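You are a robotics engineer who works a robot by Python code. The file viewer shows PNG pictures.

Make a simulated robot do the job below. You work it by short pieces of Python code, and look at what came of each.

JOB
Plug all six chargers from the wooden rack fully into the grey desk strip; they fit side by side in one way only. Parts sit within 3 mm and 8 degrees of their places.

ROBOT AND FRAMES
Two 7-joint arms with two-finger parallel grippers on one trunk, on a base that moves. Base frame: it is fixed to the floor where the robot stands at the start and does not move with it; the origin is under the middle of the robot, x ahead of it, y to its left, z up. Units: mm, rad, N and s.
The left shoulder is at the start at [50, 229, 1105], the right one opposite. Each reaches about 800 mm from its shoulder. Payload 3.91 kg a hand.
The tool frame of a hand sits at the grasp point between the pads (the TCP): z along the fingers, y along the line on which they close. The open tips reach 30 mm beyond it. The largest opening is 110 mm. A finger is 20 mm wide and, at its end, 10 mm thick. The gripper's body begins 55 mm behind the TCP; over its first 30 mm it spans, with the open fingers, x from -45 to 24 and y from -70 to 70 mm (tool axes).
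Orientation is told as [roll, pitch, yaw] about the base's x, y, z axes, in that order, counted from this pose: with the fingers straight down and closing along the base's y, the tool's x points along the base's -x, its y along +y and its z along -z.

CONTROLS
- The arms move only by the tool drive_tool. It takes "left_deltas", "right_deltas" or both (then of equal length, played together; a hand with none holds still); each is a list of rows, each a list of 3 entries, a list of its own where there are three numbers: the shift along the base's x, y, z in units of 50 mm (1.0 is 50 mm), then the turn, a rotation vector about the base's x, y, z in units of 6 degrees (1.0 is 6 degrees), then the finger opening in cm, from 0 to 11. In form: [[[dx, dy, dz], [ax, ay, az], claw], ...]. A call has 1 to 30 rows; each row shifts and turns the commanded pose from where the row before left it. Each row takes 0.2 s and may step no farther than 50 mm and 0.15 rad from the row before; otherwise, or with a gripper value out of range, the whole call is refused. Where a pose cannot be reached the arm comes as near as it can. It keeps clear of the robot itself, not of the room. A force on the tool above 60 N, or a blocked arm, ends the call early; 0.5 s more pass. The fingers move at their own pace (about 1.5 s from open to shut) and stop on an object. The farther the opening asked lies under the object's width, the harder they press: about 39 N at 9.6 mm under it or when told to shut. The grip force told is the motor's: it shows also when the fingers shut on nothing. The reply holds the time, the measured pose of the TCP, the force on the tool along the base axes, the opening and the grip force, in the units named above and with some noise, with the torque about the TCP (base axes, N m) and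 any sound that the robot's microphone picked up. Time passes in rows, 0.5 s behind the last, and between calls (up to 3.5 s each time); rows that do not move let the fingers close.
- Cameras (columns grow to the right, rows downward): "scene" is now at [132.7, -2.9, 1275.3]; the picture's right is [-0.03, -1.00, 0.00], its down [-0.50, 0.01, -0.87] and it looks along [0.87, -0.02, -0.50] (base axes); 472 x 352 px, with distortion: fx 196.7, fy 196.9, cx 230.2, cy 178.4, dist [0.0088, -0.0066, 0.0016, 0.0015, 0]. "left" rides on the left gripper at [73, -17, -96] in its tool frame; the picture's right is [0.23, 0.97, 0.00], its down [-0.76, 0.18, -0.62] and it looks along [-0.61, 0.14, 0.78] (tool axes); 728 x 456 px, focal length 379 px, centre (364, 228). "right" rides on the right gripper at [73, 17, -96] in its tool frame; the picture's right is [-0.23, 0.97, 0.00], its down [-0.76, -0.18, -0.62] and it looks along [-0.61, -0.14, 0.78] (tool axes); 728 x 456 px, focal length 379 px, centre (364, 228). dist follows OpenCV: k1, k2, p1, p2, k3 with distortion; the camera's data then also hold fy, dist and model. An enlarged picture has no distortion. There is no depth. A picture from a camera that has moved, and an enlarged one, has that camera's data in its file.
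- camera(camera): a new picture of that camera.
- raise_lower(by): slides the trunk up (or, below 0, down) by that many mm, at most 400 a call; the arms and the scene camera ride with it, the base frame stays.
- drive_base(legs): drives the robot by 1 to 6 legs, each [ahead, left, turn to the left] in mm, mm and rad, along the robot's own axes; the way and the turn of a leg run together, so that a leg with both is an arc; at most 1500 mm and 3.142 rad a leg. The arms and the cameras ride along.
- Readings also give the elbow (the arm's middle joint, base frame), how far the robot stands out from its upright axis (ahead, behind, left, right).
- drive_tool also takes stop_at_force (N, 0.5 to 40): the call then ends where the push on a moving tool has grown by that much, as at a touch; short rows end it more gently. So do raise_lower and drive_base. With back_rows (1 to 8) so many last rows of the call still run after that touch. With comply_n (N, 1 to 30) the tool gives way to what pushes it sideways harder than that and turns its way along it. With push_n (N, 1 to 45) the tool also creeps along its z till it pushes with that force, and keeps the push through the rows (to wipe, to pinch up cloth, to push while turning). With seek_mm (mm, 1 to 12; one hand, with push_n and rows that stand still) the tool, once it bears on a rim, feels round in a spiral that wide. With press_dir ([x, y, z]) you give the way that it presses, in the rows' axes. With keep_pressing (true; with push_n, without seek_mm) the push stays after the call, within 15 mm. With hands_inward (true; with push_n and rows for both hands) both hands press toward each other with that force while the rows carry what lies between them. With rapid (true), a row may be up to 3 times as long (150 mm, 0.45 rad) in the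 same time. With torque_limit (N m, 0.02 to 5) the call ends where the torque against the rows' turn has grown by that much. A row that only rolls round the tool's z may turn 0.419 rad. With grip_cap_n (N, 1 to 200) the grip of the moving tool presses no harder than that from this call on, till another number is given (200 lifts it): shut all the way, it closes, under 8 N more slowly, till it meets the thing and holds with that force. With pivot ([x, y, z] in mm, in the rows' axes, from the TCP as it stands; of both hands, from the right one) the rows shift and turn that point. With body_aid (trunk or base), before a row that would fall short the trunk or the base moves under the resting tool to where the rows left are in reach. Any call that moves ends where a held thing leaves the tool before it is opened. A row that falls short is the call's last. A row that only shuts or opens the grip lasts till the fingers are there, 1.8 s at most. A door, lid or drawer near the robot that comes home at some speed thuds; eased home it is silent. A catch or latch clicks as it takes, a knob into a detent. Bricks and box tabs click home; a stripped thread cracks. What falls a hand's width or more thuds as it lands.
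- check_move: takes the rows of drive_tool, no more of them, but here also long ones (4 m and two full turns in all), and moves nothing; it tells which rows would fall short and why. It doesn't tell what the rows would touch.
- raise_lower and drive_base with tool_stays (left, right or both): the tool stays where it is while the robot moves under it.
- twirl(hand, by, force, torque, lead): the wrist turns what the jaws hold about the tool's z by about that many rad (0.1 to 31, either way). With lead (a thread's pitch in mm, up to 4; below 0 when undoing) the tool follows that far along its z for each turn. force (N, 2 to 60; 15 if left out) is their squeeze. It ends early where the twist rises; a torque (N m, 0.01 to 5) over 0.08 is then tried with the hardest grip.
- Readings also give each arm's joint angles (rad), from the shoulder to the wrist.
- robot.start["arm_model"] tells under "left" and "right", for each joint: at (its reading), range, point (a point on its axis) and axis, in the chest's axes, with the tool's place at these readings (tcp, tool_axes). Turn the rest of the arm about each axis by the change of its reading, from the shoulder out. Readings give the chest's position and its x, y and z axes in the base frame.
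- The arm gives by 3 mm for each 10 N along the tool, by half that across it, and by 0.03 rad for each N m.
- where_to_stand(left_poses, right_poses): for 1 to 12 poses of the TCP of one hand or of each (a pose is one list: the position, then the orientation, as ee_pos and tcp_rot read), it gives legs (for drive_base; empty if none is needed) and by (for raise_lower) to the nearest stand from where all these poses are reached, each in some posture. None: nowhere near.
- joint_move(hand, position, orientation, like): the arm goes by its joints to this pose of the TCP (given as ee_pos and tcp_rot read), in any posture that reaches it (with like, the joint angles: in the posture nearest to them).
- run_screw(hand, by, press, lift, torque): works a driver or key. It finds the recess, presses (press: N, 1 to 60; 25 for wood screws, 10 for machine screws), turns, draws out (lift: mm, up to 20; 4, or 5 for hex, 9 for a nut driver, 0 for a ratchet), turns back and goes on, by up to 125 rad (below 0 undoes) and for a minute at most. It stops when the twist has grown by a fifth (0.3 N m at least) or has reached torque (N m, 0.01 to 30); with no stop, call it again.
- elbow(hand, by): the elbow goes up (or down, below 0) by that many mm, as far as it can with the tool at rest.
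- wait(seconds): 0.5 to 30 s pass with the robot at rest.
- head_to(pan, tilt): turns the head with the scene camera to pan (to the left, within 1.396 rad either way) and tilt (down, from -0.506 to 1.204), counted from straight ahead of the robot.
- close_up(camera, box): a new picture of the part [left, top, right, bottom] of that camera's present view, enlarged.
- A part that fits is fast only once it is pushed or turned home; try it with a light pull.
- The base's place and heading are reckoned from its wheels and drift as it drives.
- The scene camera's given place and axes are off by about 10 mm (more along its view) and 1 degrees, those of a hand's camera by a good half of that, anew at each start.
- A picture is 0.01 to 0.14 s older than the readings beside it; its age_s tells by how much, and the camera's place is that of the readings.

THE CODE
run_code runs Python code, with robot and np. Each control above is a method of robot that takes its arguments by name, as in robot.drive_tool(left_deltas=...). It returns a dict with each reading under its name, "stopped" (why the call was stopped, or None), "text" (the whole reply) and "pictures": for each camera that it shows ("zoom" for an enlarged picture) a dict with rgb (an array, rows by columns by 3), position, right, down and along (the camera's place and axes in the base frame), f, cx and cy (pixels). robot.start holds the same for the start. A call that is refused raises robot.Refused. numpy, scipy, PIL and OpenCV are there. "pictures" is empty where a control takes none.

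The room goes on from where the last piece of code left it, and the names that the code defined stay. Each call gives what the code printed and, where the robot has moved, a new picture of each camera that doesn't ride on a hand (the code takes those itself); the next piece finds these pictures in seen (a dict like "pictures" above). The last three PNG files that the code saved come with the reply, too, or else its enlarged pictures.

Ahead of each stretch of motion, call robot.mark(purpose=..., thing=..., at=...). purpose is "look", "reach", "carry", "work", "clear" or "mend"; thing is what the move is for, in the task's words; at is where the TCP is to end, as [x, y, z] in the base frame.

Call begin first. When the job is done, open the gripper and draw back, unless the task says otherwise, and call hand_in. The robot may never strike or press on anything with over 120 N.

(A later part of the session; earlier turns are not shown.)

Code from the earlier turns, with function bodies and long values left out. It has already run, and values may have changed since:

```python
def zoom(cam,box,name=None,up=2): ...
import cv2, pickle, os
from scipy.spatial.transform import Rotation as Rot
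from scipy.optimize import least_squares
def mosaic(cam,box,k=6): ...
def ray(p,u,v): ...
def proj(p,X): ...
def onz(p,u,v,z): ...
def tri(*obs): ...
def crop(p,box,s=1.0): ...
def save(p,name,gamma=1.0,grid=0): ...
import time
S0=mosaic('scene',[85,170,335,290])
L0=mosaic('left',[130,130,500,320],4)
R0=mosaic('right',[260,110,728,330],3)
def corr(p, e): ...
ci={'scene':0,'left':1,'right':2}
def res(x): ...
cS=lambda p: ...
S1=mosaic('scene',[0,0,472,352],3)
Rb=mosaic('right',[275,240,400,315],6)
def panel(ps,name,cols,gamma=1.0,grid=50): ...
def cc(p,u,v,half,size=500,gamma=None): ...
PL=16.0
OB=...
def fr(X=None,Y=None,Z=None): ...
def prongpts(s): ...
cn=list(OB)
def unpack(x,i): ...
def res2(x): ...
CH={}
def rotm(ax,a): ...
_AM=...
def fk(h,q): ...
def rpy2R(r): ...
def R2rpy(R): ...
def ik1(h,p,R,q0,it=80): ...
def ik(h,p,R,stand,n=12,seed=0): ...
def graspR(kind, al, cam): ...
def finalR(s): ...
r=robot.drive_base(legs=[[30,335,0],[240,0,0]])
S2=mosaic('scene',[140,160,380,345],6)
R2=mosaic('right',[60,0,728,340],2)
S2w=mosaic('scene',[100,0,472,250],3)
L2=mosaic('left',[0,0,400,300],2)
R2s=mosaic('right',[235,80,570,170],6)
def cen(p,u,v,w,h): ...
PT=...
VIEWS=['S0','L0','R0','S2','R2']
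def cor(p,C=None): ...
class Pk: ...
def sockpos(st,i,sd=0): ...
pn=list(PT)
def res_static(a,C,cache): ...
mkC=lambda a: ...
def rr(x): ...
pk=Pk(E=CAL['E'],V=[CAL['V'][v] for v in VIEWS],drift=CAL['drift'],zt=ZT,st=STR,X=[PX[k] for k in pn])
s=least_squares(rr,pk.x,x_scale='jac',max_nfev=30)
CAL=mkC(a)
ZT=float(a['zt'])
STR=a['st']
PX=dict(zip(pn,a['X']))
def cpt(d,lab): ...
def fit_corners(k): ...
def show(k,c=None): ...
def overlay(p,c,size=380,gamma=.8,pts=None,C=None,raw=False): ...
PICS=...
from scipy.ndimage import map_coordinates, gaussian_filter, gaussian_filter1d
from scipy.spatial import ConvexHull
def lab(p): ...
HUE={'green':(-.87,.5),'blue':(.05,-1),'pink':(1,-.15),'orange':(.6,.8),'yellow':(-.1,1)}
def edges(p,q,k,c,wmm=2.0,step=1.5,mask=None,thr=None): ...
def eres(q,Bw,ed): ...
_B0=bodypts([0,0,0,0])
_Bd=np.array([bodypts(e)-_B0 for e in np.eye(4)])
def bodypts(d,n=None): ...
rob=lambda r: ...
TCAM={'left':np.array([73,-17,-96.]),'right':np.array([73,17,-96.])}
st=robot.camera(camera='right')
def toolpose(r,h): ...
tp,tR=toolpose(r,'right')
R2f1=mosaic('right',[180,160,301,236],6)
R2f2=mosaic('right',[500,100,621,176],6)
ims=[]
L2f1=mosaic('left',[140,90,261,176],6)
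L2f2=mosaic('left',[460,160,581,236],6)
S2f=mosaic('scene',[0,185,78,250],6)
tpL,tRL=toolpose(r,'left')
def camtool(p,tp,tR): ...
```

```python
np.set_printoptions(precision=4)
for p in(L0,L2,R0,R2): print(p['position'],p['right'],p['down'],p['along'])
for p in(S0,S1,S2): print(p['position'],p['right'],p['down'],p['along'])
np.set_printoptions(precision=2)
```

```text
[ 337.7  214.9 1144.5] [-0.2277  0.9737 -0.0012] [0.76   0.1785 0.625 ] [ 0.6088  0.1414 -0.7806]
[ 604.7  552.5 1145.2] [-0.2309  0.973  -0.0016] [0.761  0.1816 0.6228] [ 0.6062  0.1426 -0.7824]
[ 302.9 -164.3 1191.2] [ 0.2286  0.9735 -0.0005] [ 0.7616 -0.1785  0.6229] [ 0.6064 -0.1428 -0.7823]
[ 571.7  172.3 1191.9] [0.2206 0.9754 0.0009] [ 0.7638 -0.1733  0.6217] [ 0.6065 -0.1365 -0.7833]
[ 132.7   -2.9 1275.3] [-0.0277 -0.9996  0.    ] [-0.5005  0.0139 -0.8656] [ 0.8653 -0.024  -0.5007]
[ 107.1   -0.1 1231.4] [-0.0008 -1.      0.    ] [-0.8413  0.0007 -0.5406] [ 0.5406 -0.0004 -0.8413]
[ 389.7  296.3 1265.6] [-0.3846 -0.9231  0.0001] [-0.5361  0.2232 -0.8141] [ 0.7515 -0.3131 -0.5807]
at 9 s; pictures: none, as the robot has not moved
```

```python
def nomcam(h):
    t=TCAM[h];d=t[:2]/np.linalg.norm(t[:2]);az=.7827;s_=np.sqrt(1-az*az)
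    al=np.r_[-d*s_,az];rt=np.array([-d[1],d[0],0]);return t,np.stack([rt,np.cross(al,rt),al],1)
def intool(p,C=None):
    C=C or CAL;t,Rn=nomcam(p['cam']);q=dict(p);q['position']=t;q['right'],q['down'],q['along']=Rn.T
    return corr(q,C['E'][ci[p['cam']]])
FT=[(R2f1,1,-1,302,98),(R2f1,-1,-1,424,336),(R2f2,1,1,182,84),(R2f2,-1,1,165,378),(L2f1,1,-1,440,88),(L2f1,-1,-1,446,400),(L2f2,1,1,395,64),(L2f2,-1,1,254,315)]
S2f['view']='S2'
FS=[(S2,tp,tR,1,1,485,160),(S2,tp,tR,1,-1,816,77),(S2,tp,tR,-1,-1,783,42),(S2f,tpL,tRL,1,-1,140,375)]
PRONG={k:[(p,l,uv) for p,o in OB[k] for l,uv in o.items() if l[0] in('t','b')] for k in cn}
ED={}
def get_edges(wmm):
    for k in PICS:
        ED[k]=[]
        for p in PICS[k]:
            mask=None
            if k=='black':
                q=cor(p);a_,b_=proj(q,np.array([PX['rail4'],PX['rr4']]));nn=np.array([b_[1]-a_[1],a_[0]-b_[0]]);nn/=np.linalg.norm(nn);nn*=np.sign(nn@(proj(q,sockpos(STR,2))-a_))
                mask=lambda x,a_=a_,nn=nn:(x-a_)@nn<8
            ed,sc=edges(p,cor(p),k,CH[k],wmm,2.0,mask);ED[k].append((p,ed,sc))
FIN=np.array([10,55.5,30.])
def joint(nf=8,verbose=True):
    global CAL,ZT,STR,PX,FIN,s,pk,pn
    ks=list(PICS);pn=list(PT)
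    pk=Pk(E=CAL['E'],V=[CAL['V'].get(v,np.zeros(6)) for v in VIEWS],drift=CAL['drift'],zt=ZT,st=STR,X=[PX[k] for k in pn],fin=FIN,ch=[np.r_[0,0,0,CH[k]['t'],CH[k]['d']] for k in ks])
    def f(x):
        a=pk(x);C=mkC(a);r,g=res_static(a,C,{});r.append((a['fin']-[10,55.5,30])/[.4,.6,.6])
        for p,sx,sy,u,v in FT: r.append((proj(intool(p,C),a['fin']*[sx,sy,1])-[u,v])/4)
        for p,t_,R_,sx,sy,u,v in FS: r.append((proj(g(p),R_@(a['fin']*[sx,sy,1])+t_)-[u,v])/5)
        for k,v in zip(ks,a['ch']):
            R=Rot.from_rotvec(v[:3]).as_matrix()@CH[k]['R'];t=v[3:6];d=v[6:];Bw=bodypts(d)@R.T+t
            for p,ed,sc in ED[k]:
                if len(ed): r.append(rob(eres(g(p),Bw,ed)/1.2)*.35)
            for p,l,uv in PRONG[k]: r.append((proj(g(p),R@cpt(d,l)+t)-uv)/(p['f']/np.linalg.norm(t-p['position']))/.7)
            if k=='pink': r.append([(d[1]+d[2])/.5,(t[2]-PL-a['zt'])/.5])
            else: r.append([(Bw[:,2].min()-a['zt'])/.7])
        return np.concatenate(r)
    s=least_squares(f,pk.x,x_scale='jac',max_nfev=nf);a=pk(s.x);CAL=mkC(a);ZT=float(a['zt']);STR=a['st'];PX=dict(zip(pn,a['X']));FIN=a['fin']
    for k,v in zip(ks,a['ch']): CH[k]=dict(R=Rot.from_rotvec(v[:3]).as_matrix()@CH[k]['R'],t=v[3:6],d=v[6:])
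    if verbose:
        print(s.cost,len(s.fun),'zt',ZT,STR,np.diff(np.r_[0,STR[4:]]),'fin',FIN);print(a['E']*([57.3]*3+[1]*3),a['drift']*[1,1,57.3]);print(a['V']*([57.3]*3+[1]*3))
        sd=pk(np.sqrt(np.diag(np.linalg.inv(s.jac.T@s.jac))));print('sd',sd['zt'],sd['st'],sd['E']*([57.3]*3+[1]*3))
        for k in ks: show(k)
t0=time.time()
get_edges(3.0);joint(6,False);get_edges(1.5);joint(6);print(time.time()-t0)
panel([overlay(p,CH[k],300,pts=ed[:,3:5]) for k in PICS for p,ed,sc in ED[k]],'a.png',5,grid=0)
```

```text
97.14669907490223 1800 zt 757.932698096038 [769.69 260.58 787.91  -0.14  35.09  68.24 119.42 171.36 234.48] [35.09 33.14 51.18 51.94 63.12] fin [ 9.7  55.57 29.99]
[[ 1.29  0.21  0.14 -0.88  6.2  -9.36]
 [ 0.5   0.11  0.36 -3.42  4.54  8.57]
 [-0.04  0.7  -0.04 -6.91  2.3   1.45]] [-0.72 -4.44  0.02]
[[ 0.03  0.04  0.03  0.11 -0.15 -0.  ]
 [ 0.09  0.02  0.02 -0.06 -0.56  0.63]
 [ 0.    0.1   0.03  0.13  0.2  -0.38]
 [ 0.01 -0.03 -0.03 -0.12  0.24 -0.04]
 [-0.01  0.    0.04  0.26  0.22 -0.05]]
sd 1.8548772635785065 [1.36 0.68 1.76 0.   0.16 0.25 0.39 0.55 0.75] [[0.16 0.13 0.1  1.07 1.32 1.04]
 [0.19 0.17 0.1  0.5  0.63 0.97]
 [0.17 0.13 0.09 0.4  0.58 0.99]]
green t [622.93 -25.8  780.4 ] d [ 35.39 -19.37  19.26  41.5 ] X [ 0.74  0.62 -0.26] Y [0.06 0.32 0.95] Z [ 0.66 -0.72  0.2 ] low 758.4 772.5
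black t [680.25 275.12 772.63] d [ 29.2  -20.02  47.14  52.14] X [-0.    0.04  1.  ] Y [-0.65 -0.76  0.03] Z [ 0.76 -0.65  0.03] low 757.5 765.0
blue t [ 689.41 -327.52  791.89] d [ 28.98 -34.11  17.39  45.7 ] X [0.92 0.38 0.  ] Y [-0.   -0.01  1.  ] Z [ 0.38 -0.92 -0.  ] low 757.6 788.7
pink t [586.44 318.98 774.  ] d [ 26.13 -11.91  11.94  31.75] X [ 0.71 -0.7  -0.  ] Y [0.7  0.71 0.02] Z [-0.01 -0.01  1.  ] low 773.8 757.9
orange t [891.52 275.53 773.59] d [ 40.55 -45.27  13.99  26.98] X [-0.94 -0.34  0.07] Y [ 0.35 -0.88  0.33] Z [-0.06  0.33  0.94] low 757.8 757.0
yellow t [890.27 149.24 772.16] d [ 32.84 -28.04  14.3   29.72] X [-0.89 -0.46  0.01] Y [ 0.4  -0.76  0.52] Z [-0.23  0.46  0.86] low 758.0 756.8
31.270835161209106
at 9 s; pictures: a.png
```

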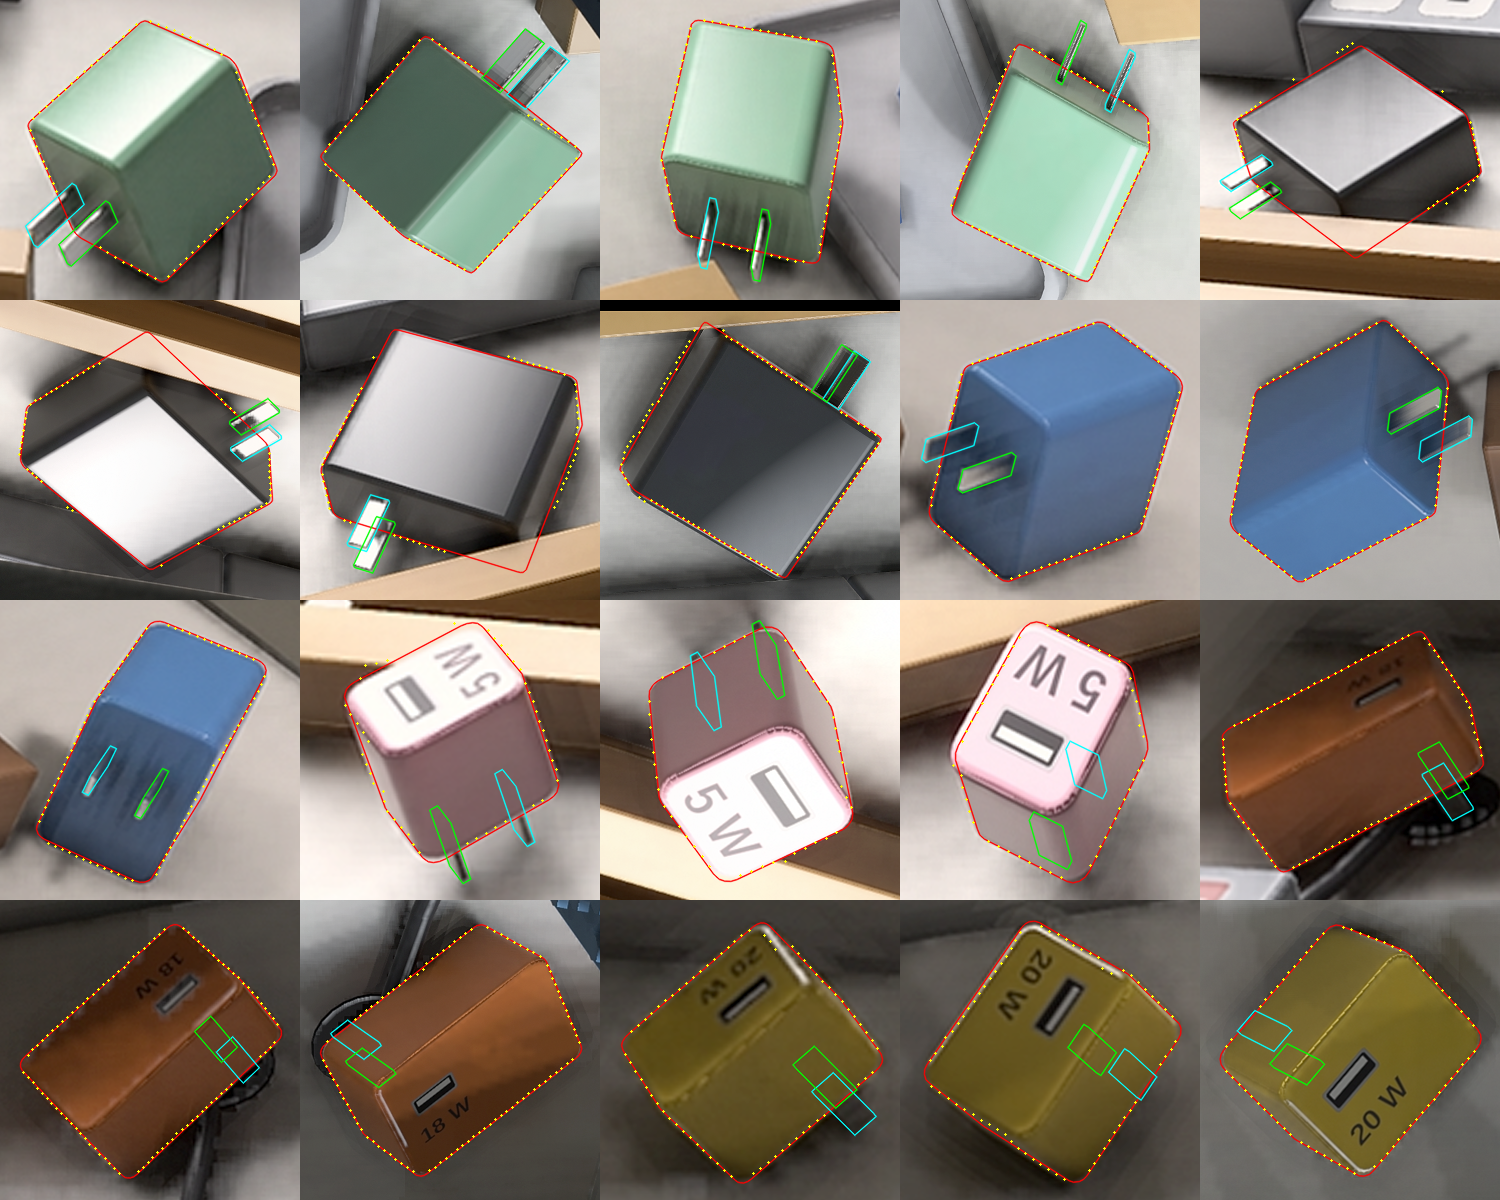

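```python
import itertools
zs=STR[2]
def sframe(X):
    u=np.array([np.sin(STR[3]),-np.cos(STR[3]),0]);n=np.array([np.cos(STR[3]),np.sin(STR[3]),0]);d=np.array(X)-STR[:3];return np.array([d@u,d@n,d[2]])
print('strip corners',[sframe(onz(cor(R2s),u/.75,v/.75,zs)) for u,v in[(1204,86),(1179,273),(55,172),(102,354)]])
hb=[tri((cor(S2),*a),(cor(S0),*b),(cor(R2s),c[0]/.75,c[1]/.75)) for a,b,c in[((266,515),(392,231),(1230,107)),((258,438),(426,187),(1203,305)),((149,539),(318,226),(1453,90))]]
print('head',[(sframe(x),e) for x,e in hb])
gaps=np.diff(np.r_[0,STR[4:]]);ext={k:(-CH[k]['d'][1],CH[k]['d'][2]) for k in CH};ext['green']=(19.3,19.3);ext['pink']=(11.9,11.9);res_=set()
for pm in itertools.permutations(ext):
    for fl in itertools.product((0,1),repeat=6):
        e=[ext[k][::-1] if f_ else ext[k] for k,f_ in zip(pm,fl)]
        cl=[22.5-e[0][0]]+[gaps[i]-e[i][1]-e[i+1][0] for i in range(5)]
        if min(cl)>-4: res_.add((round(min(cl),1),tuple((k,round(a[0]),round(a[1])) for k,a in zip(pm,e))))
for x in sorted(res_,reverse=True)[:6]:print(x)
a1=crop(S1,[300,0,850,200],2);a2=crop(S2w,[0,380,620,600],2);panel([a1,a2],'a.png',1,.8)
panel([crop(S2w,[300,150,620,580],2),crop(S1,[0,0,440,330],2)],'b.png',2,.6)
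```

```text
strip corners [array([-20.32, -24.89,   0.  ]), array([-21.27,  23.69,   0.  ]), array([258.69, -25.67,   0.  ]), array([259.62,  24.25,  -0.  ])]
head [(array([-21.06, -25.46,  15.93]), [0.89, 0.71, 0.45]), (array([-22.27,  25.35,  13.81]), [1.08, 0.59, 1.36]), (array([-72.86, -24.45,  14.82]), [1.08, 0.61, 0.64])]
(np.float64(2.0), (('green', 19, 19), ('pink', 12, 12), ('blue', 17, 34), ('yellow', 14, 28), ('black', 20, 47), ('orange', 14, 45)))
(np.float64(-2.2), (('pink', 12, 12), ('green', 19, 19), ('yellow', 14, 28), ('blue', 17, 34), ('orange', 14, 45), ('black', 20, 47)))
(np.float64(-2.2), (('pink', 12, 12), ('green', 19, 19), ('yellow', 14, 28), ('blue', 17, 34), ('black', 20, 47), ('orange', 14, 45)))
(np.float64(-2.2), (('green', 19, 19), ('pink', 12, 12), ('yellow', 14, 28), ('blue', 17, 34), ('orange', 14, 45), ('black', 20, 47)))
(np.float64(-2.2), (('green', 19, 19), ('pink', 12, 12), ('yellow', 14, 28), ('blue', 17, 34), ('black', 20, 47), ('orange', 14, 45)))
(np.float64(-2.2), (('green', 19, 19), ('pink', 12, 12), ('blue', 17, 34), ('yellow', 14, 28), ('orange', 14, 45), ('black', 20, 47)))
at 9 s; pictures: a.png, b.png
```

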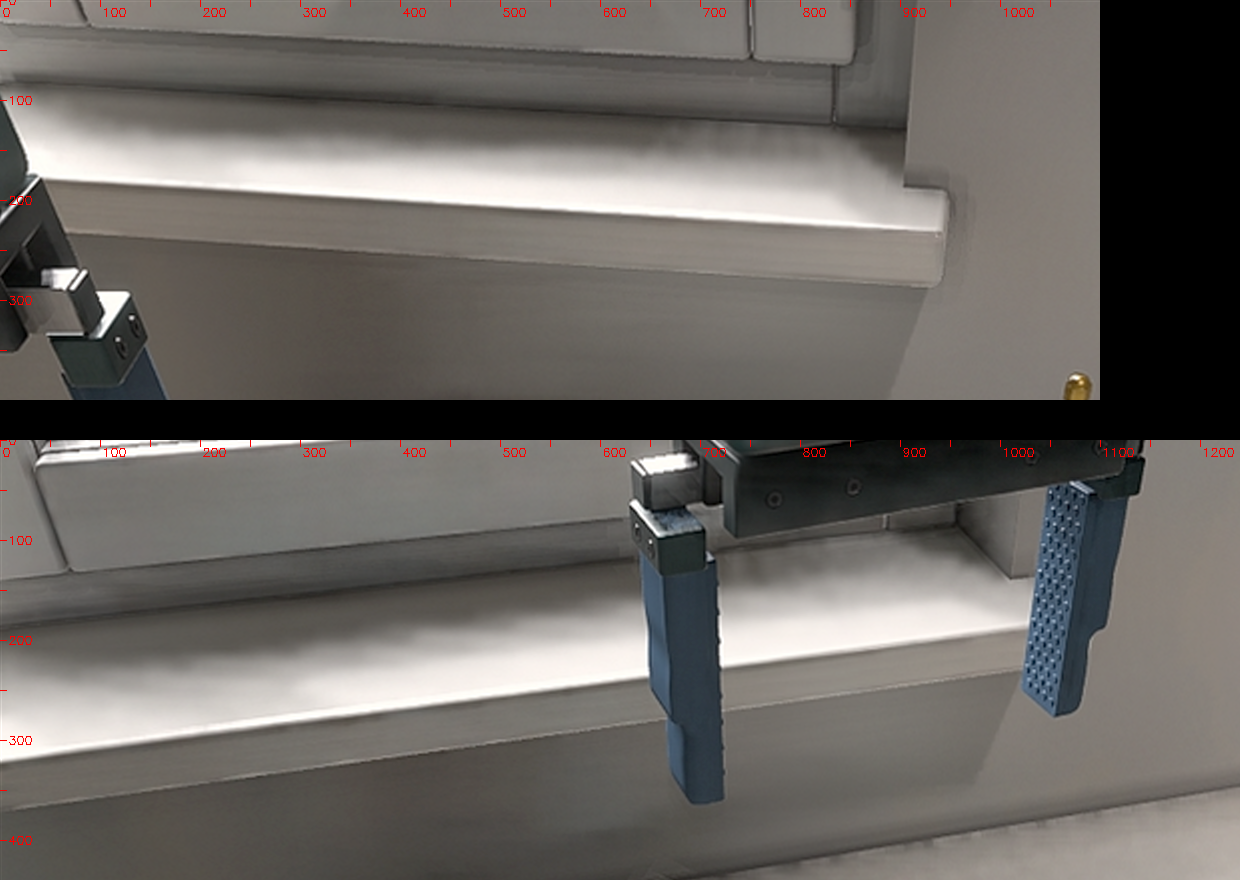

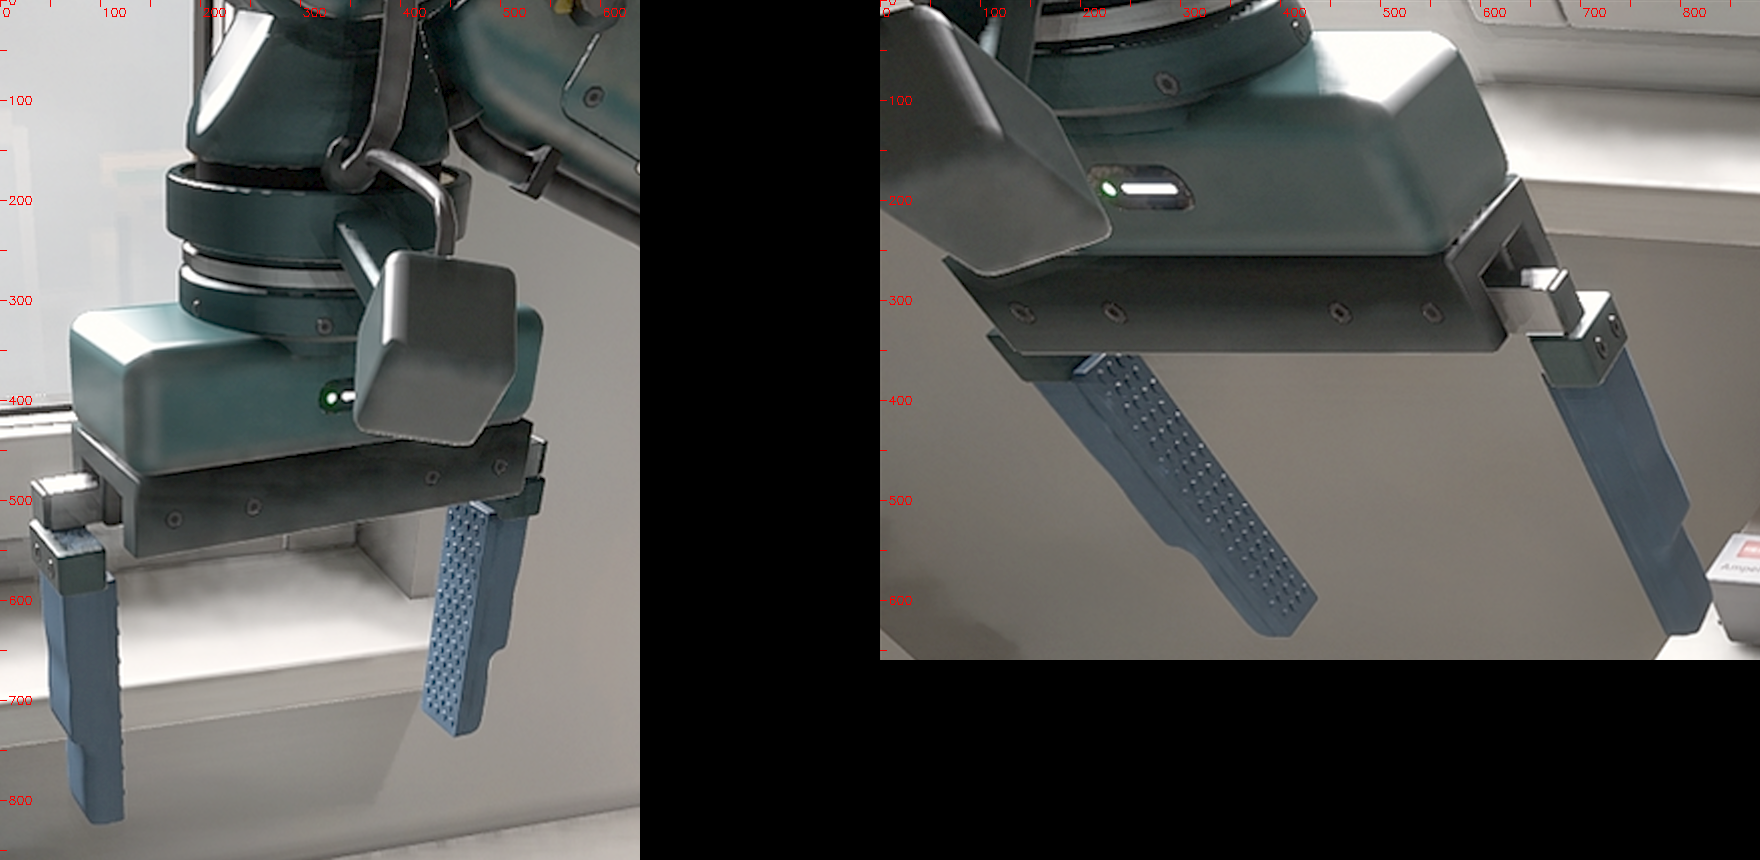

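```python
X,e=tri((cor(a1),905,186),(cor(a2),1010,138));print('reveal',X,e)
zsill=X[2]
f1=onz(cor(a1),940,232,zsill);f2=onz(cor(a2),0,322,zsill);f3=onz(cor(a1),100,183,zsill);f4=onz(cor(a2),1020,186,zsill);print(f1,f4,f3,f2)
def onplane(q,u,v,p0,n):
    o,d=ray(q,u,v);return o+d*((p0-o)@n)/(d@n)
wd=(f2-f1)/np.linalg.norm(f2-f1);wn=np.array([wd[1],-wd[0],0]);print('wall normal',wn,'protrudes',(X-f1)@wn,'bottom',onplane(cor(a2),0,370,f1,wn),onplane(cor(a1),930,287,f1,wn))
print('rod base',tri((cor(S2),1189,242),(cor(Rb),511,319)),tri((cor(S2),1189,242),(cor(S1),908,303)))
rb=tri((cor(S2),1189,242),(cor(Rb),511,319))[0]
print('rod top',onplane(cor(S2),1251,76,rb,np.array([.7,-.7,0])))
print('poster',tri((cor(S2w),845,615),(cor(S1),1053,360)),onz(cor(S2w),742,535,ZT),onz(cor(S2w),960,597,ZT))
pb=onz(cor(S2w),845,615,ZT);print(pb,onplane(cor(S1),1143,83,pb,wd),onplane(cor(S2w),833,440,pb,wd))
print('tray',[onz(cor(S2),u,v,ZT+10) for u,v in[(985,440),(1160,728),(1400,348)]])
print('wood',[onz(cor(S2),u,v,PX['woodtn'][2]) for u,v in[(1268,268),(1205,215)]],PX['woodtn'],PX['woodtf'],PX['beadtop'])
print({k:PX[k] for k in PX if k[:2] in('ra','rr','bl','ta','fa')})
# hand parts in tool axes, from the scene view
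tl=lambda u,v,ax,val:tR.T@(onplane(cor(S2w),300+u/2,150+v/2,tp+tR[:,ax]*val,tR[:,ax])-tp)
for n,(u,v,ax,val) in {'body bl':(137,557,0,24),'body br':(527,493,0,24),'cover tl':(140,350,0,24),'ringL':(167,200,0,0),'ringR':(470,190,0,0),'camA':(356,425,0,75),'camB':(480,445,0,75),'camC':(390,250,0,90),'camD':(516,265,0,90),'camE':(516,375,0,100),'camF':(383,345,0,100),'step':(75,743,0,10),'tipo':(92,823,0,10),'tipi':(124,818,0,10),'knuck':(62,597,0,10),'knuckin':(105,592,0,10)}.items(): print(n,tl(u,v,ax,val))
```

```text
reveal [930.68 -82.36 946.68] [0.34, 0.34]
[865.89 -98.03 946.68] [875.84 -54.91 946.68] [933.97 399.91 946.68] [946.92 464.57 946.68]
wall normal [ 0.99 -0.14  0.  ] protrudes 61.8905275876725 bottom [948.21 473.48 919.9 ] [866.27 -95.38 918.35]
rod base (array([ 733.25, -274.76,  797.33]), [1.38, 1.38]) (array([ 730.82, -271.85,  798.86]), [0.37, 0.37])
rod top [ 734.48 -273.54  914.99]
poster (array([ 674.84, -450.03,  759.47]), [0.53, 0.53]) [ 860.14 -485.06  757.93] [ 640.91 -628.51  757.93]
[ 676.19 -453.19  757.93] [ 821.02 -474.05  993.16] [ 788.19 -469.33  950.38]
tray [array([675.73, -79.35, 767.93]), array([523.58, -43.87, 767.93]), array([ 636.35, -346.26,  767.93])]
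wood [array([ 702.88, -310.25,  787.18]), array([ 754.92, -316.31,  787.18])] [ 729.42 -124.05  787.18] [ 781.39 -131.04  787.1 ] [ 752.23 -167.    923.69]
{'tablecorner': array([538.63, 407.12, 757.91]), 'rail1': array([621.78, 381.42, 780.41]), 'rail2': array([635.27, 380.18, 780.44]), 'rail3': array([653.95, 376.79, 780.42]), 'rail4': array([667.78, 375.1 , 780.39]), 'railfoot': array([621.72, 381.68, 757.75]), 'bluebead': array([ 637.62, -106.93,  772.88]), 'rr1': array([567.6 ,  -4.13, 780.45]), 'rr2': array([580.88,  -6.19, 780.55]), 'rr3': array([600.19,  -8.79, 780.37]), 'rr4': array([614.01, -10.41, 780.38]), 'farcorner': array([981.7 , 344.06, 757.98])}
body bl [ 24.    55.17 -56.32]
body br [ 24.   -55.78 -55.27]
cover tl [  24.     53.44 -103.33]
ringL [   0.     37.1  -128.09]
ringR [   0.    -42.78 -125.7 ]
camA [ 75.    30.03 -99.45]
camB [ 75.     0.94 -91.75]
camC [  90.     35.68 -132.95]
camD [  90.     10.43 -128.77]
camE [ 100.     14.84 -113.48]
camF [ 100.    41.7 -121.1]
step [10.   68.7   0.41]
tipo [10.   65.14 28.04]
tipi [10.   55.57 29.07]
knuck [ 10.    69.79 -42.56]
knuckin [ 10.    58.59 -41.8 ]
at 9 s; pictures: none, as the robot has not moved
```

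```python
def boxpts(lo,hi,st=5.):
    ax=[np.linspace(a,b,max(2,int(np.ceil((b-a)/st))+1)) for a,b in zip(lo,hi)];g=np.stack(np.meshgrid(*ax,indexing='ij'),-1).reshape(-1,3)
    return g[(np.isclose(g,lo)|np.isclose(g,hi)).any(1)]
_hp={}
def handpts(h,w):
    key=(h,round(w))
    if key in _hp: return _hp[key]
    s_=1 if h=='right' else -1;a=w/2;o={}
    o['finger']=np.concatenate([boxpts([-10,a,0],[10,a+10,30],3.4)*[1,g,1] for g in(1,-1)]+[boxpts([-10,a,-55],[10,a+15,0],5)*[1,g,1] for g in(1,-1)])
    o['body']=boxpts([-45,-58,-105],[24,58,-55],8)
    th=np.linspace(0,2*np.pi,28,endpoint=False);o['ring']=np.array([[42*np.cos(t),42*np.sin(t),z] for t in th for z in np.arange(-160,-104,8)])
    o['wrist']=np.array([[55*np.cos(t)*np.cos(b),55*np.sin(t)*np.cos(b),-190+55*np.sin(b)] for t in th for b in np.linspace(-1.4,1.4,11)])
    o['cam']=boxpts([58,0,-135],[105,42,-85],8)*[1,s_,1]
    _hp[key]=o;return o
def sdbox(X,R,c,hs):
    q=np.abs((X-c)@R)-hs;return np.linalg.norm(np.maximum(q,0),axis=1)+np.minimum(q.max(1),0)
def obox(p0,dirx,lo,hi):
    d=np.array([dirx[0],dirx[1],0.]);d/=np.linalg.norm(d);R=np.stack([d,[-d[1],d[0],0],[0,0,1]],1);lo,hi=np.array(lo,float),np.array(hi,float)
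    return R,np.array(p0)+R@((lo+hi)/2),(hi-lo)/2
def sdir(): return np.array([np.sin(STR[3]),-np.cos(STR[3]),0]),np.array([np.cos(STR[3]),np.sin(STR[3]),0])
def cbox(c): d=c['d'];return c['R'],c['t']+c['R']@[0,(d[1]+d[2])/2,d[3]/2],np.array([d[0]/2,(d[2]-d[1])/2,d[3]/2])
def env(chs):
    U,N=sdir();e={}
    e['table']=obox([538.6,407,ZT],[-.14,-.99],[0,0,-25],[1500,450,0])
    e['strip']=obox(STR[:3],U,[-21,-25,-30],[260,25,0]);e['head']=obox(STR[:3],U,[-73,-25.5,-30],[-21,25.5,15.5])
    e['rack']=obox([621.8,381.4,ZT],PX['rr1']-PX['rail1'],[0,0,0],[390,47,22.6])
    e['sill']=obox([865.9,-98,0],[.14,.99],[0,-200,918],[1500,0,947]);e['wall']=obox([930.7,-82.4,0],[.14,.99],[-900,-100,0],[1500,0,2000])
    e['wood']=obox([729.4,-124,ZT],[-.14,-.99],[0,0,0],[189,53,29.5]);e['tower']=obox([752,-167,ZT],[1,0],[-10,-10,0],[10,10,168]);e['rod']=obox([733.5,-273.5,ZT],[1,0],[-2,-2,0],[2,2,158])
    e['tray']=obox([515,-35,ZT],[-.14,-.99],[0,0,0],[290,172,11]);e['beads']=obox([515,-35,ZT],[-.14,-.99],[35,20,0],[270,145,17])
    pz=np.array([821-676.2,-474+453.2,993-758.]);pz/=np.linalg.norm(pz);px=np.array([-.14,-.99,0]);Rp=fr(X=px,Z=pz);e['poster']=(Rp,np.array([676.2,-453.2,758])+Rp@[250,0,150],np.array([250,4,150.]))
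    for k,c in chs.items(): e[k]=cbox(c)
    return e
def clear(h,p,R,w,e,extra=None,top=3):
    out=[];hp=dict(handpts(h,w))
    if extra is not None: hp['load']=extra
    for part,pts in hp.items():
        X=pts@R.T+p
        for k,b in e.items(): out.append((round(float(sdbox(X,*b).min()),1),part,k))
    return sorted(out)[:top]
SOCK={'green':0,'pink':1,'blue':2,'yellow':3,'black':4,'orange':5};SG={'green':1,'pink':1,'blue':-1,'yellow':-1,'black':1,'orange':-1}
def final(k,sg=None): return dict(R=fr(Y=(sg or SG[k])*sdir()[0],Z=[0,0,1]),t=sockpos(STR,SOCK[k]),d=CH[k]['d'])
def gpose(c,kind,al,cam,tip):
    G=graspR(kind,al,cam);g=np.array(tip,float)-30*G[:,2];return c['R']@g+c['t'],c['R']@G
stand=(269,335.5,0.004,1004)
for al in(40,45,50,55,60):
  for cam in(1,-1):
    tip=[0,-3,16];p,R=gpose(CH['green'],'X',al,cam,tip);p2,R2_=gpose(final('green'),'X',al,cam,tip)
    print('green',al,cam,clear('right',p,R,51,env({k:c for k,c in CH.items() if k!='green'})),'|',clear('right',p2,R2_,45,env({k:c for k,c in CH.items() if k!='green'})))
for al in(45,50,55,60,65):
  for cam in(1,-1):
    tip=[-3,13.5,18];p,R=gpose(CH['black'],'Y',al,cam,tip);p2,R2_=gpose(final('black'),'Y',al,cam,tip)
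    print('black',al,cam,clear('right',p,R,78,env({k:c for k,c in CH.items() if k!='black'})),'|',clear('right',p2,R2_,78,env({k:c for k,c in CH.items() if k!='black'})))
```

```text
green 40 1 [(-1.8, 'wrist', 'tower'), (7.7, 'finger', 'table'), (12.3, 'finger', 'tray')] | [(9.6, 'finger', 'strip'), (10.7, 'finger', 'black'), (12.4, 'finger', 'head')]
green 40 -1 [(-7.7, 'cam', 'tower'), (-1.8, 'wrist', 'tower'), (7.7, 'finger', 'table')] | [(9.6, 'finger', 'strip'), (10.7, 'finger', 'black'), (12.4, 'finger', 'head')]
green 45 1 [(8.4, 'finger', 'table'), (11.1, 'wrist', 'tower'), (13.0, 'finger', 'tray')] | [(8.9, 'finger', 'strip'), (10.3, 'finger', 'black'), (13.3, 'finger', 'head')]
green 45 -1 [(-7.8, 'cam', 'tower'), (8.4, 'finger', 'table'), (11.1, 'wrist', 'tower')] | [(8.9, 'finger', 'strip'), (10.3, 'finger', 'black'), (13.3, 'finger', 'head')]
green 50 1 [(9.1, 'finger', 'table'), (13.7, 'finger', 'tray'), (19.1, 'finger', 'beads')] | [(8.3, 'finger', 'strip'), (9.5, 'cam', 'strip'), (10.1, 'finger', 'black')]
green 50 -1 [(-5.8, 'cam', 'tower'), (9.1, 'finger', 'table'), (13.7, 'finger', 'tray')] | [(8.3, 'finger', 'strip'), (10.1, 'finger', 'black'), (14.2, 'finger', 'head')]
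green 55 1 [(9.9, 'finger', 'table'), (14.5, 'finger', 'tray'), (19.5, 'finger', 'beads')] | [(-4.0, 'cam', 'strip'), (7.8, 'finger', 'strip'), (10.1, 'finger', 'black')]
green 55 -1 [(-0.5, 'cam', 'tower'), (9.9, 'finger', 'table'), (14.5, 'finger', 'tray')] | [(7.8, 'finger', 'strip'), (10.1, 'finger', 'black'), (15.0, 'finger', 'head')]
green 60 1 [(10.7, 'finger', 'table'), (15.3, 'finger', 'tray'), (19.9, 'finger', 'beads')] | [(-13.9, 'cam', 'strip'), (7.3, 'finger', 'strip'), (10.1, 'finger', 'black')]
green 60 -1 [(9.9, 'cam', 'tower'), (10.7, 'finger', 'table'), (15.3, 'finger', 'tray')] | [(7.3, 'finger', 'strip'), (10.1, 'finger', 'black'), (15.9, 'finger', 'head')]
black 45 1 [(1.4, 'finger', 'rack'), (1.9, 'finger', 'strip'), (4.2, 'finger', 'table')] | [(10.9, 'finger', 'strip'), (32.5, 'cam', 'rack'), (40.9, 'finger', 'table')]
black 45 -1 [(0.9, 'cam', 'strip'), (1.4, 'finger', 'rack'), (1.9, 'finger', 'strip')] | [(10.9, 'finger', 'strip'), (40.9, 'finger', 'table'), (58.5, 'body', 'green')]
black 50 1 [(0.9, 'finger', 'rack'), (4.0, 'finger', 'strip'), (4.9, 'finger', 'table')] | [(10.3, 'finger', 'strip'), (18.9, 'cam', 'rack'), (40.3, 'finger', 'table')]
black 50 -1 [(0.9, 'finger', 'rack'), (4.0, 'finger', 'strip'), (4.9, 'finger', 'table')] | [(10.3, 'finger', 'strip'), (40.3, 'finger', 'table'), (52.0, 'body', 'rack')]
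black 55 1 [(0.5, 'finger', 'rack'), (5.6, 'finger', 'table'), (6.9, 'finger', 'strip')] | [(5.3, 'cam', 'rack'), (9.8, 'finger', 'strip'), (27.9, 'cam', 'table')]
black 55 -1 [(0.5, 'finger', 'rack'), (5.6, 'finger', 'table'), (6.9, 'finger', 'strip')] | [(9.8, 'finger', 'strip'), (39.8, 'finger', 'table'), (44.2, 'body', 'rack')]
black 60 1 [(0.1, 'finger', 'rack'), (6.4, 'finger', 'table'), (9.2, 'finger', 'strip')] | [(-8.1, 'cam', 'rack'), (9.3, 'finger', 'strip'), (14.5, 'cam', 'table')]
black 60 -1 [(0.1, 'finger', 'rack'), (6.4, 'finger', 'table'), (9.2, 'finger', 'strip')] | [(9.3, 'finger', 'strip'), (36.6, 'body', 'rack'), (39.3, 'finger', 'table')]
black 65 1 [(-0.3, 'finger', 'rack'), (7.1, 'finger', 'table'), (9.6, 'finger', 'head')] | [(-11.1, 'cam', 'rack'), (1.4, 'cam', 'table'), (8.9, 'finger', 'strip')]
black 65 -1 [(-0.3, 'finger', 'rack'), (7.1, 'finger', 'table'), (9.6, 'finger', 'head')] | [(8.9, 'finger', 'strip'), (28.5, 'body', 'rack'), (38.9, 'finger', 'table')]
at 9 s; pictures: none, as the robot has not moved
```

```python
for tz in(20,22,24,26):
  for tx in(-2,1,4):
    p,R=gpose(CH['black'],'Y',50,1,[tx,13.5,tz]);print(tz,tx,clear('right',p,R,77,env({k:c for k,c in CH.items() if k!='black'})))
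p2,R2_=gpose(final('green',-1),'X',48,1,[0,-3,16]);print(clear('right',p2,R2_,45,env({k:c for k,c in CH.items() if k!='green'}),top=5))
poses={'gpick':gpose(CH['green'],'X',48,1,[0,-3,16]),'gputL':gpose(final('green',-1),'X',48,1,[0,-3,16]),'gputR':gpose(final('green',1),'X',48,1,[0,-3,16]),
'kpick':gpose(CH['black'],'Y',50,1,[1,13.5,22]),'kput':gpose(final('black'),'Y',50,1,[1,13.5,22]),'bpick':gpose(CH['blue'],'X',90,1,[0,-4,13]),
'opick':gpose(CH['orange'],'X',-8,-1,[0,-8,7]),'oput':gpose(final('orange'),'X',-8,-1,[0,-8,7]),'ypick':gpose(CH['yellow'],'X',0,-1,[0,-4,8]),'yput':gpose(final('yellow'),'X',0,-1,[0,-4,8])}
for z in(1104,1050,1000):
    for n,(p,R) in poses.items():
        o=ik('right',p,R,(269,335.5,.004,z),8)[0];print(z,n,'%.0f m%.2f'%(o[0],-o[1]),o[2],o[3].round())
```

```text
20 -2 [(2.9, 'finger', 'rack'), (3.8, 'finger', 'strip'), (6.0, 'finger', 'table')]
20 1 [(3.4, 'finger', 'rack'), (5.2, 'finger', 'strip'), (9.0, 'finger', 'table')]
20 4 [(5.6, 'finger', 'rack'), (7.1, 'finger', 'strip'), (10.1, 'finger', 'head')]
22 -2 [(3.0, 'finger', 'strip'), (4.6, 'finger', 'rack'), (6.0, 'finger', 'table')]
22 1 [(3.8, 'finger', 'strip'), (4.9, 'finger', 'rack'), (9.0, 'finger', 'table')]
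22 4 [(6.2, 'finger', 'strip'), (6.7, 'finger', 'rack'), (10.0, 'finger', 'head')]
24 -2 [(1.3, 'finger', 'strip'), (6.1, 'finger', 'table'), (6.2, 'finger', 'rack')]
24 1 [(2.8, 'finger', 'strip'), (6.5, 'finger', 'rack'), (9.1, 'finger', 'table')]
24 4 [(5.6, 'finger', 'strip'), (8.0, 'finger', 'rack'), (10.0, 'finger', 'head')]
26 -2 [(-0.4, 'finger', 'strip'), (6.1, 'finger', 'table'), (7.9, 'finger', 'rack')]
26 1 [(2.5, 'finger', 'strip'), (8.2, 'finger', 'rack'), (9.1, 'finger', 'table')]
26 4 [(5.1, 'finger', 'strip'), (9.4, 'finger', 'rack'), (10.1, 'finger', 'head')]
[(6.5, 'finger', 'head'), (8.6, 'finger', 'strip'), (14.7, 'finger', 'black'), (38.5, 'finger', 'table'), (39.7, 'body', 'head')]
1104 gpick 0 m0.41 [ 1.47  1.11 -1.88  1.43 -1.16  1.6  -1.94] [ 474. -162. 1082.]
1104 gputL 0 m0.12 [ 1.49 -0.28 -2.18  0.7  -1.54  1.89 -0.49] [ 610.  211. 1068.]
1104 gputR 0 m0.87 [ 1.28  0.8  -1.65  1.6  -1.07  0.68  2.13] [ 542. -100. 1037.]
1104 kpick 0 m0.64 [ 1.36  0.53 -1.75  1.33 -1.    1.36 -1.77] [ 591.  -32. 1043.]
1104 kput 11 m0.03 [ 1.89  0.84 -2.54  2.24 -2.83  1.14 -1.03] [ 531. -115. 1157.]
1104 bpick 0 m0.50 [ 1.26  1.18 -1.46  0.65 -1.5   1.38 -2.51] [ 452. -172. 1065.]
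1104 opick 11 m0.03 [ 1.33 -0.37 -1.57  0.17 -2.15  1.5  -1.33] [ 593.  239. 1038.]
1104 oput 0 m0.72 [ 1.4   1.1  -1.63  1.68 -1.57  1.27  2.28] [ 478. -159. 1075.]
1104 ypick 0 m0.52 [ 1.42  0.21 -1.8   1.   -2.07  1.49 -1.14] [ 623.   63. 1053.]
1104 yput 0 m0.36 [ 1.72  0.68 -2.06  1.65 -1.48  1.17  2.65] [ 572.  -72. 1132.]
1050 gpick 0 m0.34 [ 1.7   1.14 -2.03  1.5  -1.08  1.66 -1.91] [ 466. -167. 1060.]
1050 gputL 0 m0.10 [ 1.7  -0.3  -2.35  0.82 -1.26  1.85 -0.49] [ 611.  214. 1074.]
1050 gputR 0 m0.77 [ 1.4   0.83 -1.64  1.67 -1.07  0.74  2.23] [ 540. -108. 1010.]
1050 kpick 0 m0.59 [ 1.47  0.57 -1.74  1.41 -0.94  1.41 -1.7 ] [ 591.  -42. 1019.]
1050 kput 0 m0.09 [ 1.95  1.   -2.41  2.34 -2.77  1.17 -1.22] [ 494. -146. 1102.]
1050 bpick 0 m0.53 [ 1.45  1.23 -1.56  0.72 -1.52  1.48 -2.47] [ 443. -178. 1036.]
1050 opick 4 m0.03 [ 1.43 -0.37 -1.6   0.18 -2.07  1.6  -1.36] [ 598.  239. 1011.]
1050 oput 0 m0.69 [ 1.68  1.11 -1.83  1.71 -1.44  1.31  2.29] [ 477. -161. 1062.]
1050 ypick 0 m0.49 [ 1.67  0.19 -2.08  1.08 -1.75  1.41 -1.1 ] [ 627.   67. 1070.]
1050 yput 0 m0.37 [ 1.82  0.7  -2.03  1.69 -1.41  1.26  2.63] [ 564.  -78. 1103.]
1000 gpick 0 m0.28 [ 1.92  1.14 -2.16  1.53 -1.    1.73 -1.89] [ 460. -168. 1039.]
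1000 gputL 0 m0.09 [ 1.85 -0.31 -2.41  0.88 -1.12  1.86 -0.52] [ 603.  216. 1066.]
1000 gputR 0 m0.69 [ 1.5   0.85 -1.63  1.71 -1.05  0.81  2.31] [ 539. -113.  983.]
1000 kpick 0 m0.54 [ 1.56  0.59 -1.73  1.45 -0.88  1.47 -1.65] [590. -47. 995.]
1000 kput 0 m0.12 [ 1.55  1.18 -1.76  2.39 -2.61  1.33 -1.6 ] [ 457. -172.  994.]
1000 bpick 0 m0.43 [ 1.63  1.24 -1.63  0.74 -1.55  1.58 -2.46] [ 440. -180. 1005.]
1000 opick 1 m0.03 [ 1.52 -0.37 -1.6   0.19 -2.03  1.68 -1.39] [601. 239. 986.]
1000 oput 0 m0.58 [ 1.76  1.12 -1.78  1.72 -1.39  1.43  2.3 ] [ 473. -162. 1026.]
1000 ypick 0 m0.45 [ 1.79  0.19 -2.12  1.12 -1.65  1.44 -1.13] [ 623.   66. 1057.]
1000 yput 0 m0.39 [ 1.91  0.71 -1.99  1.69 -1.33  1.36  2.62] [ 556.  -81. 1075.]
at 9 s; pictures: none, as the robot has not moved
```

```python
from scipy.spatial.transform import Slerp
ang=lambda A,B:np.linalg.norm(Rot.from_matrix(A@B.T).as_rotvec())
def dense(start,wps,sm=2.0,K=10):
    # wps: (p,R,grip_mm,mm_per_row[,rad_per_row]); corners are rounded and ends eased by a box filter of sm rows
    P_=[start[0]];R_=[start[1]];G=[start[2]];T=[0.]
    for w in wps:
        p,R,g,v=w[:4];om=w[4] if len(w)>4 else .125
        T.append(T[-1]+max(np.linalg.norm(p-P_[-1])/v,ang(R,R_[-1])/om,.3));P_.append(np.array(p,float));R_.append(R);G.append(g)
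    return np.array(T),np.array(P_),R_,np.array(G,float)
def sample(D,n=None,sm=2.0):
    T,P_,R_,G=D;n=n or int(np.ceil(T[-1]+sm-.3));T=T*(n-sm)/T[-1];sl=Slerp(T,Rot.from_matrix(R_));out=[]
    for i in range(1,n+1):
        ts=np.clip(i-np.linspace(0,sm,15),0,T[-1])
        out.append((np.array([np.interp(ts,T,P_[:,j]).mean() for j in range(3)]),sl(ts).mean().as_matrix(),float(np.interp(min(i,T[-1]),T,G))))
    return out
def torows(start,path):
    p,R=start[:2];rows=[]
    for q,Q,g in path:
        rows.append([((q-p)/50).tolist(),(Rot.from_matrix(Q@R.T).as_rotvec()/np.radians(6)).tolist(),round(g/10,3)]);p,R=q,Q
    return rows
LAST=r;CMD={h:(*toolpose(r,h),110.) for h in('left','right')}
STAND=[269,335.5,.004,1104.4]
def simulate(h,path,q0=None,stand=None,e=None,load=None,show_=True):
    x,y,th,z=stand or STAND;Rb_=rotm([0,0,1],th);q=np.array(LAST[h+'_joint angles'] if q0 is None else q0,float);m=_AM[h];worst={};me=0;mm=9
    for i,(p,R,g) in enumerate(path):
        q,er=ik1(h,Rb_.T@(p-[x,y,z]),Rb_.T@R,q);me=max(me,er);mm=min(mm,np.minimum(q-m['rng'][:,0],m['rng'][:,1]-q).min())
        if e is not None:
            for d,part,k in clear(h,p,R,g,e,load,top=6):
                if d<worst.get((part,k),(1e9,))[0]: worst[(part,k)]=(d,i)
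    if show_: print(h,len(path),'rows; ik err %.1f margin %.2f'%(me,mm),'q',q,sorted([(v[0],v[1],*k) for k,v in worst.items()])[:5])
    return q
def brief(r,hs=('right',)):
    for h in hs:
        p,R=toolpose(r,h);print(h,'t',r['clock'],'pos',p,'-cmd',p-CMD[h][0],'rot err(deg)',np.degrees(Rot.from_matrix(R@CMD[h][1].T).as_rotvec()),'F',r[h+'_wrist_force'],'M',r[h+'_torque'],'w',r[h+'_grip_width'],'gf',r[h+'_grasp_force'],'q',r[h+'_joint angles'],'chest',r['chest position'])
    if r['stopped']: print('STOPPED',r['stopped'])
    known=('clock','left_','right_','trunk travel','robot x','stands out','chest ','head pan')
    for l in r['text'].split('\n'):
        if not l.startswith(known): print('  >',l)
LOG=[]
def run(paths,**kw):
    global LAST
    n=max(len(p) for p in paths.values());paths={h:p+[p[-1]]*(n-len(p)) for h,p in paths.items()}
    for i in range(0,n,30):
        a={h+'_deltas':torows(CMD[h],p[i:i+30]) for h,p in paths.items()}
        r=robot.drive_tool(**a,**kw);LAST=r
        for h,p in paths.items(): CMD[h]=p[i:i+30][-1]
        LOG.append((dict(CMD),{k:v for k,v in r.items() if k!='pictures'}))
        if r['stopped']: break
    brief(r,list(paths));return r
def path(h,wps,sm=2.0,n=None,start=None): return sample(dense(start or CMD[h],wps),n,sm)
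def check(paths):
    n=max(len(p) for p in paths.values());paths={h:p+[p[-1]]*(n-len(p)) for h,p in paths.items()}
    k=int(np.ceil(n/30));sub={h:(p[k-1::k]+([p[-1]] if n%k else []))[:30] for h,p in paths.items()}
    print(robot.check_move(**{h+'_deltas':torows(CMD[h],p) for h,p in sub.items()})['text'])
others=lambda *ks:{k:c for k,c in CH.items() if k not in ks}
KTIP=[1.5,13.5,21.5]
pg,Rg_=gpose(CH['black'],'Y',50,1,KTIP)
for off in([0,0,50],-50*Rg_[:,2],[0,0,30]-25*Rg_[:,2]):
    st_=(pg+off,Rg_,77);simulate('right',path('right',[(pg,Rg_,77,5)],start=st_),stand=[269,335.5,.004,1000],e=env(CH))
st_=(CMD['right'][0]-[0,0,104],CMD['right'][1],110)
simulate('right',path('right',[(pg+[0,0,50],Rg_,78,35)],start=st_),stand=[269,335.5,.004,1000],e=env(CH));print(pg,R2rpy(Rg_))
```

```text
right 12 rows; ik err 0.1 margin 0.30 q [ 1.32  0.58 -1.35  1.46 -1.12  1.65 -1.53] [(4.4, 6, 'finger', 'black'), (4.5, 11, 'finger', 'strip'), (4.8, 11, 'finger', 'rack'), (9.5, 11, 'finger', 'table'), (10.1, 11, 'finger', 'head')]
right 12 rows; ik err 0.0 margin 0.25 q [ 1.31  0.58 -1.35  1.46 -1.12  1.65 -1.53] [(4.5, 11, 'finger', 'strip'), (4.8, 11, 'finger', 'rack'), (4.9, 5, 'finger', 'black'), (9.5, 11, 'finger', 'table'), (10.0, 10, 'finger', 'head')]
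right 13 rows; ik err 0.1 margin 0.27 q [ 1.32  0.58 -1.35  1.46 -1.12  1.65 -1.53] [(4.5, 12, 'finger', 'strip'), (4.6, 7, 'finger', 'black'), (4.8, 12, 'finger', 'rack'), (9.5, 12, 'finger', 'table'), (10.1, 11, 'finger', 'head')]
right 10 rows; ik err 0.2 margin 0.03 q [ 1.42  0.59 -1.35  1.47 -1.04  1.69 -1.47] [(26.1, 9, 'finger', 'head'), (30.7, 9, 'finger', 'black'), (36.8, 9, 'finger', 'strip'), (43.5, 9, 'finger', 'rack'), (59.5, 9, 'finger', 'table')]
[702.54 239.53 798.74] [-0.04  0.67 -0.73]
at 9 s; pictures: none, as the robot has not moved
```

```python
robot.mark(purpose='reach',thing='black charger',at=pg.tolist())
z0=LAST['chest position'][2]
r=robot.raise_lower(by=-100);LAST=r
for h in CMD: CMD[h]=(CMD[h][0]-[0,0,100],CMD[h][1],CMD[h][2])
STAND[3]-=100;brief(r,('left','right'))
pth={'right':path('right',[(pg+[0,0,50],Rg_,78,35)])};check(pth)
r=run(pth)
def fused(r,h,p=None):
    # mean of the TCP reading and the tool pose that the camera's stated place implies
    t,R=toolpose(r,h);ts=[t];Rs=[R]
    if p is not None:
        tc,Rn=nomcam(h);Rc=np.stack([p['right'],p['down'],p['along']],1);U_,_,Vt=np.linalg.svd(Rc);R2=(U_@Vt)@Rn.T;Rs.append(R2)
    Rm=Rot.from_matrix(Rs).mean().as_matrix()
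    if p is not None: ts.append(p['position']-Rm@tc)
    return np.mean(ts,0),Rm
def shot(cam,box,view,k=6):
    p=mosaic(cam,box,k);p['view']=view
    if cam!='scene':
        t,R=fused(LAST,cam,p);tc,Rn=nomcam(cam);p['position']=t+R@tc;p['right'],p['down'],p['along']=(R@Rn).T;p['tool']=(t,R)
    return p
R3=shot('right',[0,0,728,456],'R3',2);save(R3,'a.png',.8,100)
print(R3['tool'][0],fk('right',r['right_joint angles'])[0]+r['chest position'])
```

```text
left t 10.5 pos [676.5 569.8 947.9] -cmd [-0.2  1.7  0.1] rot err(deg) [0. 0. 0.] F [-0.3, 0.5, -0.7] M [-0.02, 0.0, 0.0] w 110.0 gf 0.1 q [1.775, 0.937, -1.386, 1.915, -1.332, 1.855, -2.119] chest [269.0, 334.2, 1005.4]
right t 10.5 pos [643.3 156.2 997.4] -cmd [-1.1 -0.3  1.9] rot err(deg) [0. 0. 0.] F [0.1, 0.3, -0.1] M [-0.04, -0.01, 0.01] w 110.1 gf 0.0 q [1.742, 0.773, -1.155, 1.95, -1.232, 2.011, -1.862] chest [269.0, 334.2, 1005.4]
every row is in reach
right t 13.1 pos [702.8 237.2 850.4] -cmd [ 0.26 -2.33  1.66] rot err(deg) [0.08 0.08 0.08] F [0.4, -0.4, 0.1] M [-0.02, 0.01, 0.0] w 78.0 gf 0.1 q [1.482, 0.595, -1.47, 1.463, -0.977, 1.628, -1.525] chest [267.9, 334.2, 1008.5]
  > right joints allow a turn about the tool's z of: [5.061, -1.571]
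[703.21 237.8  849.66] [702.27 236.06 849.2 ]
at 13 s; pictures: scene, a.png
```

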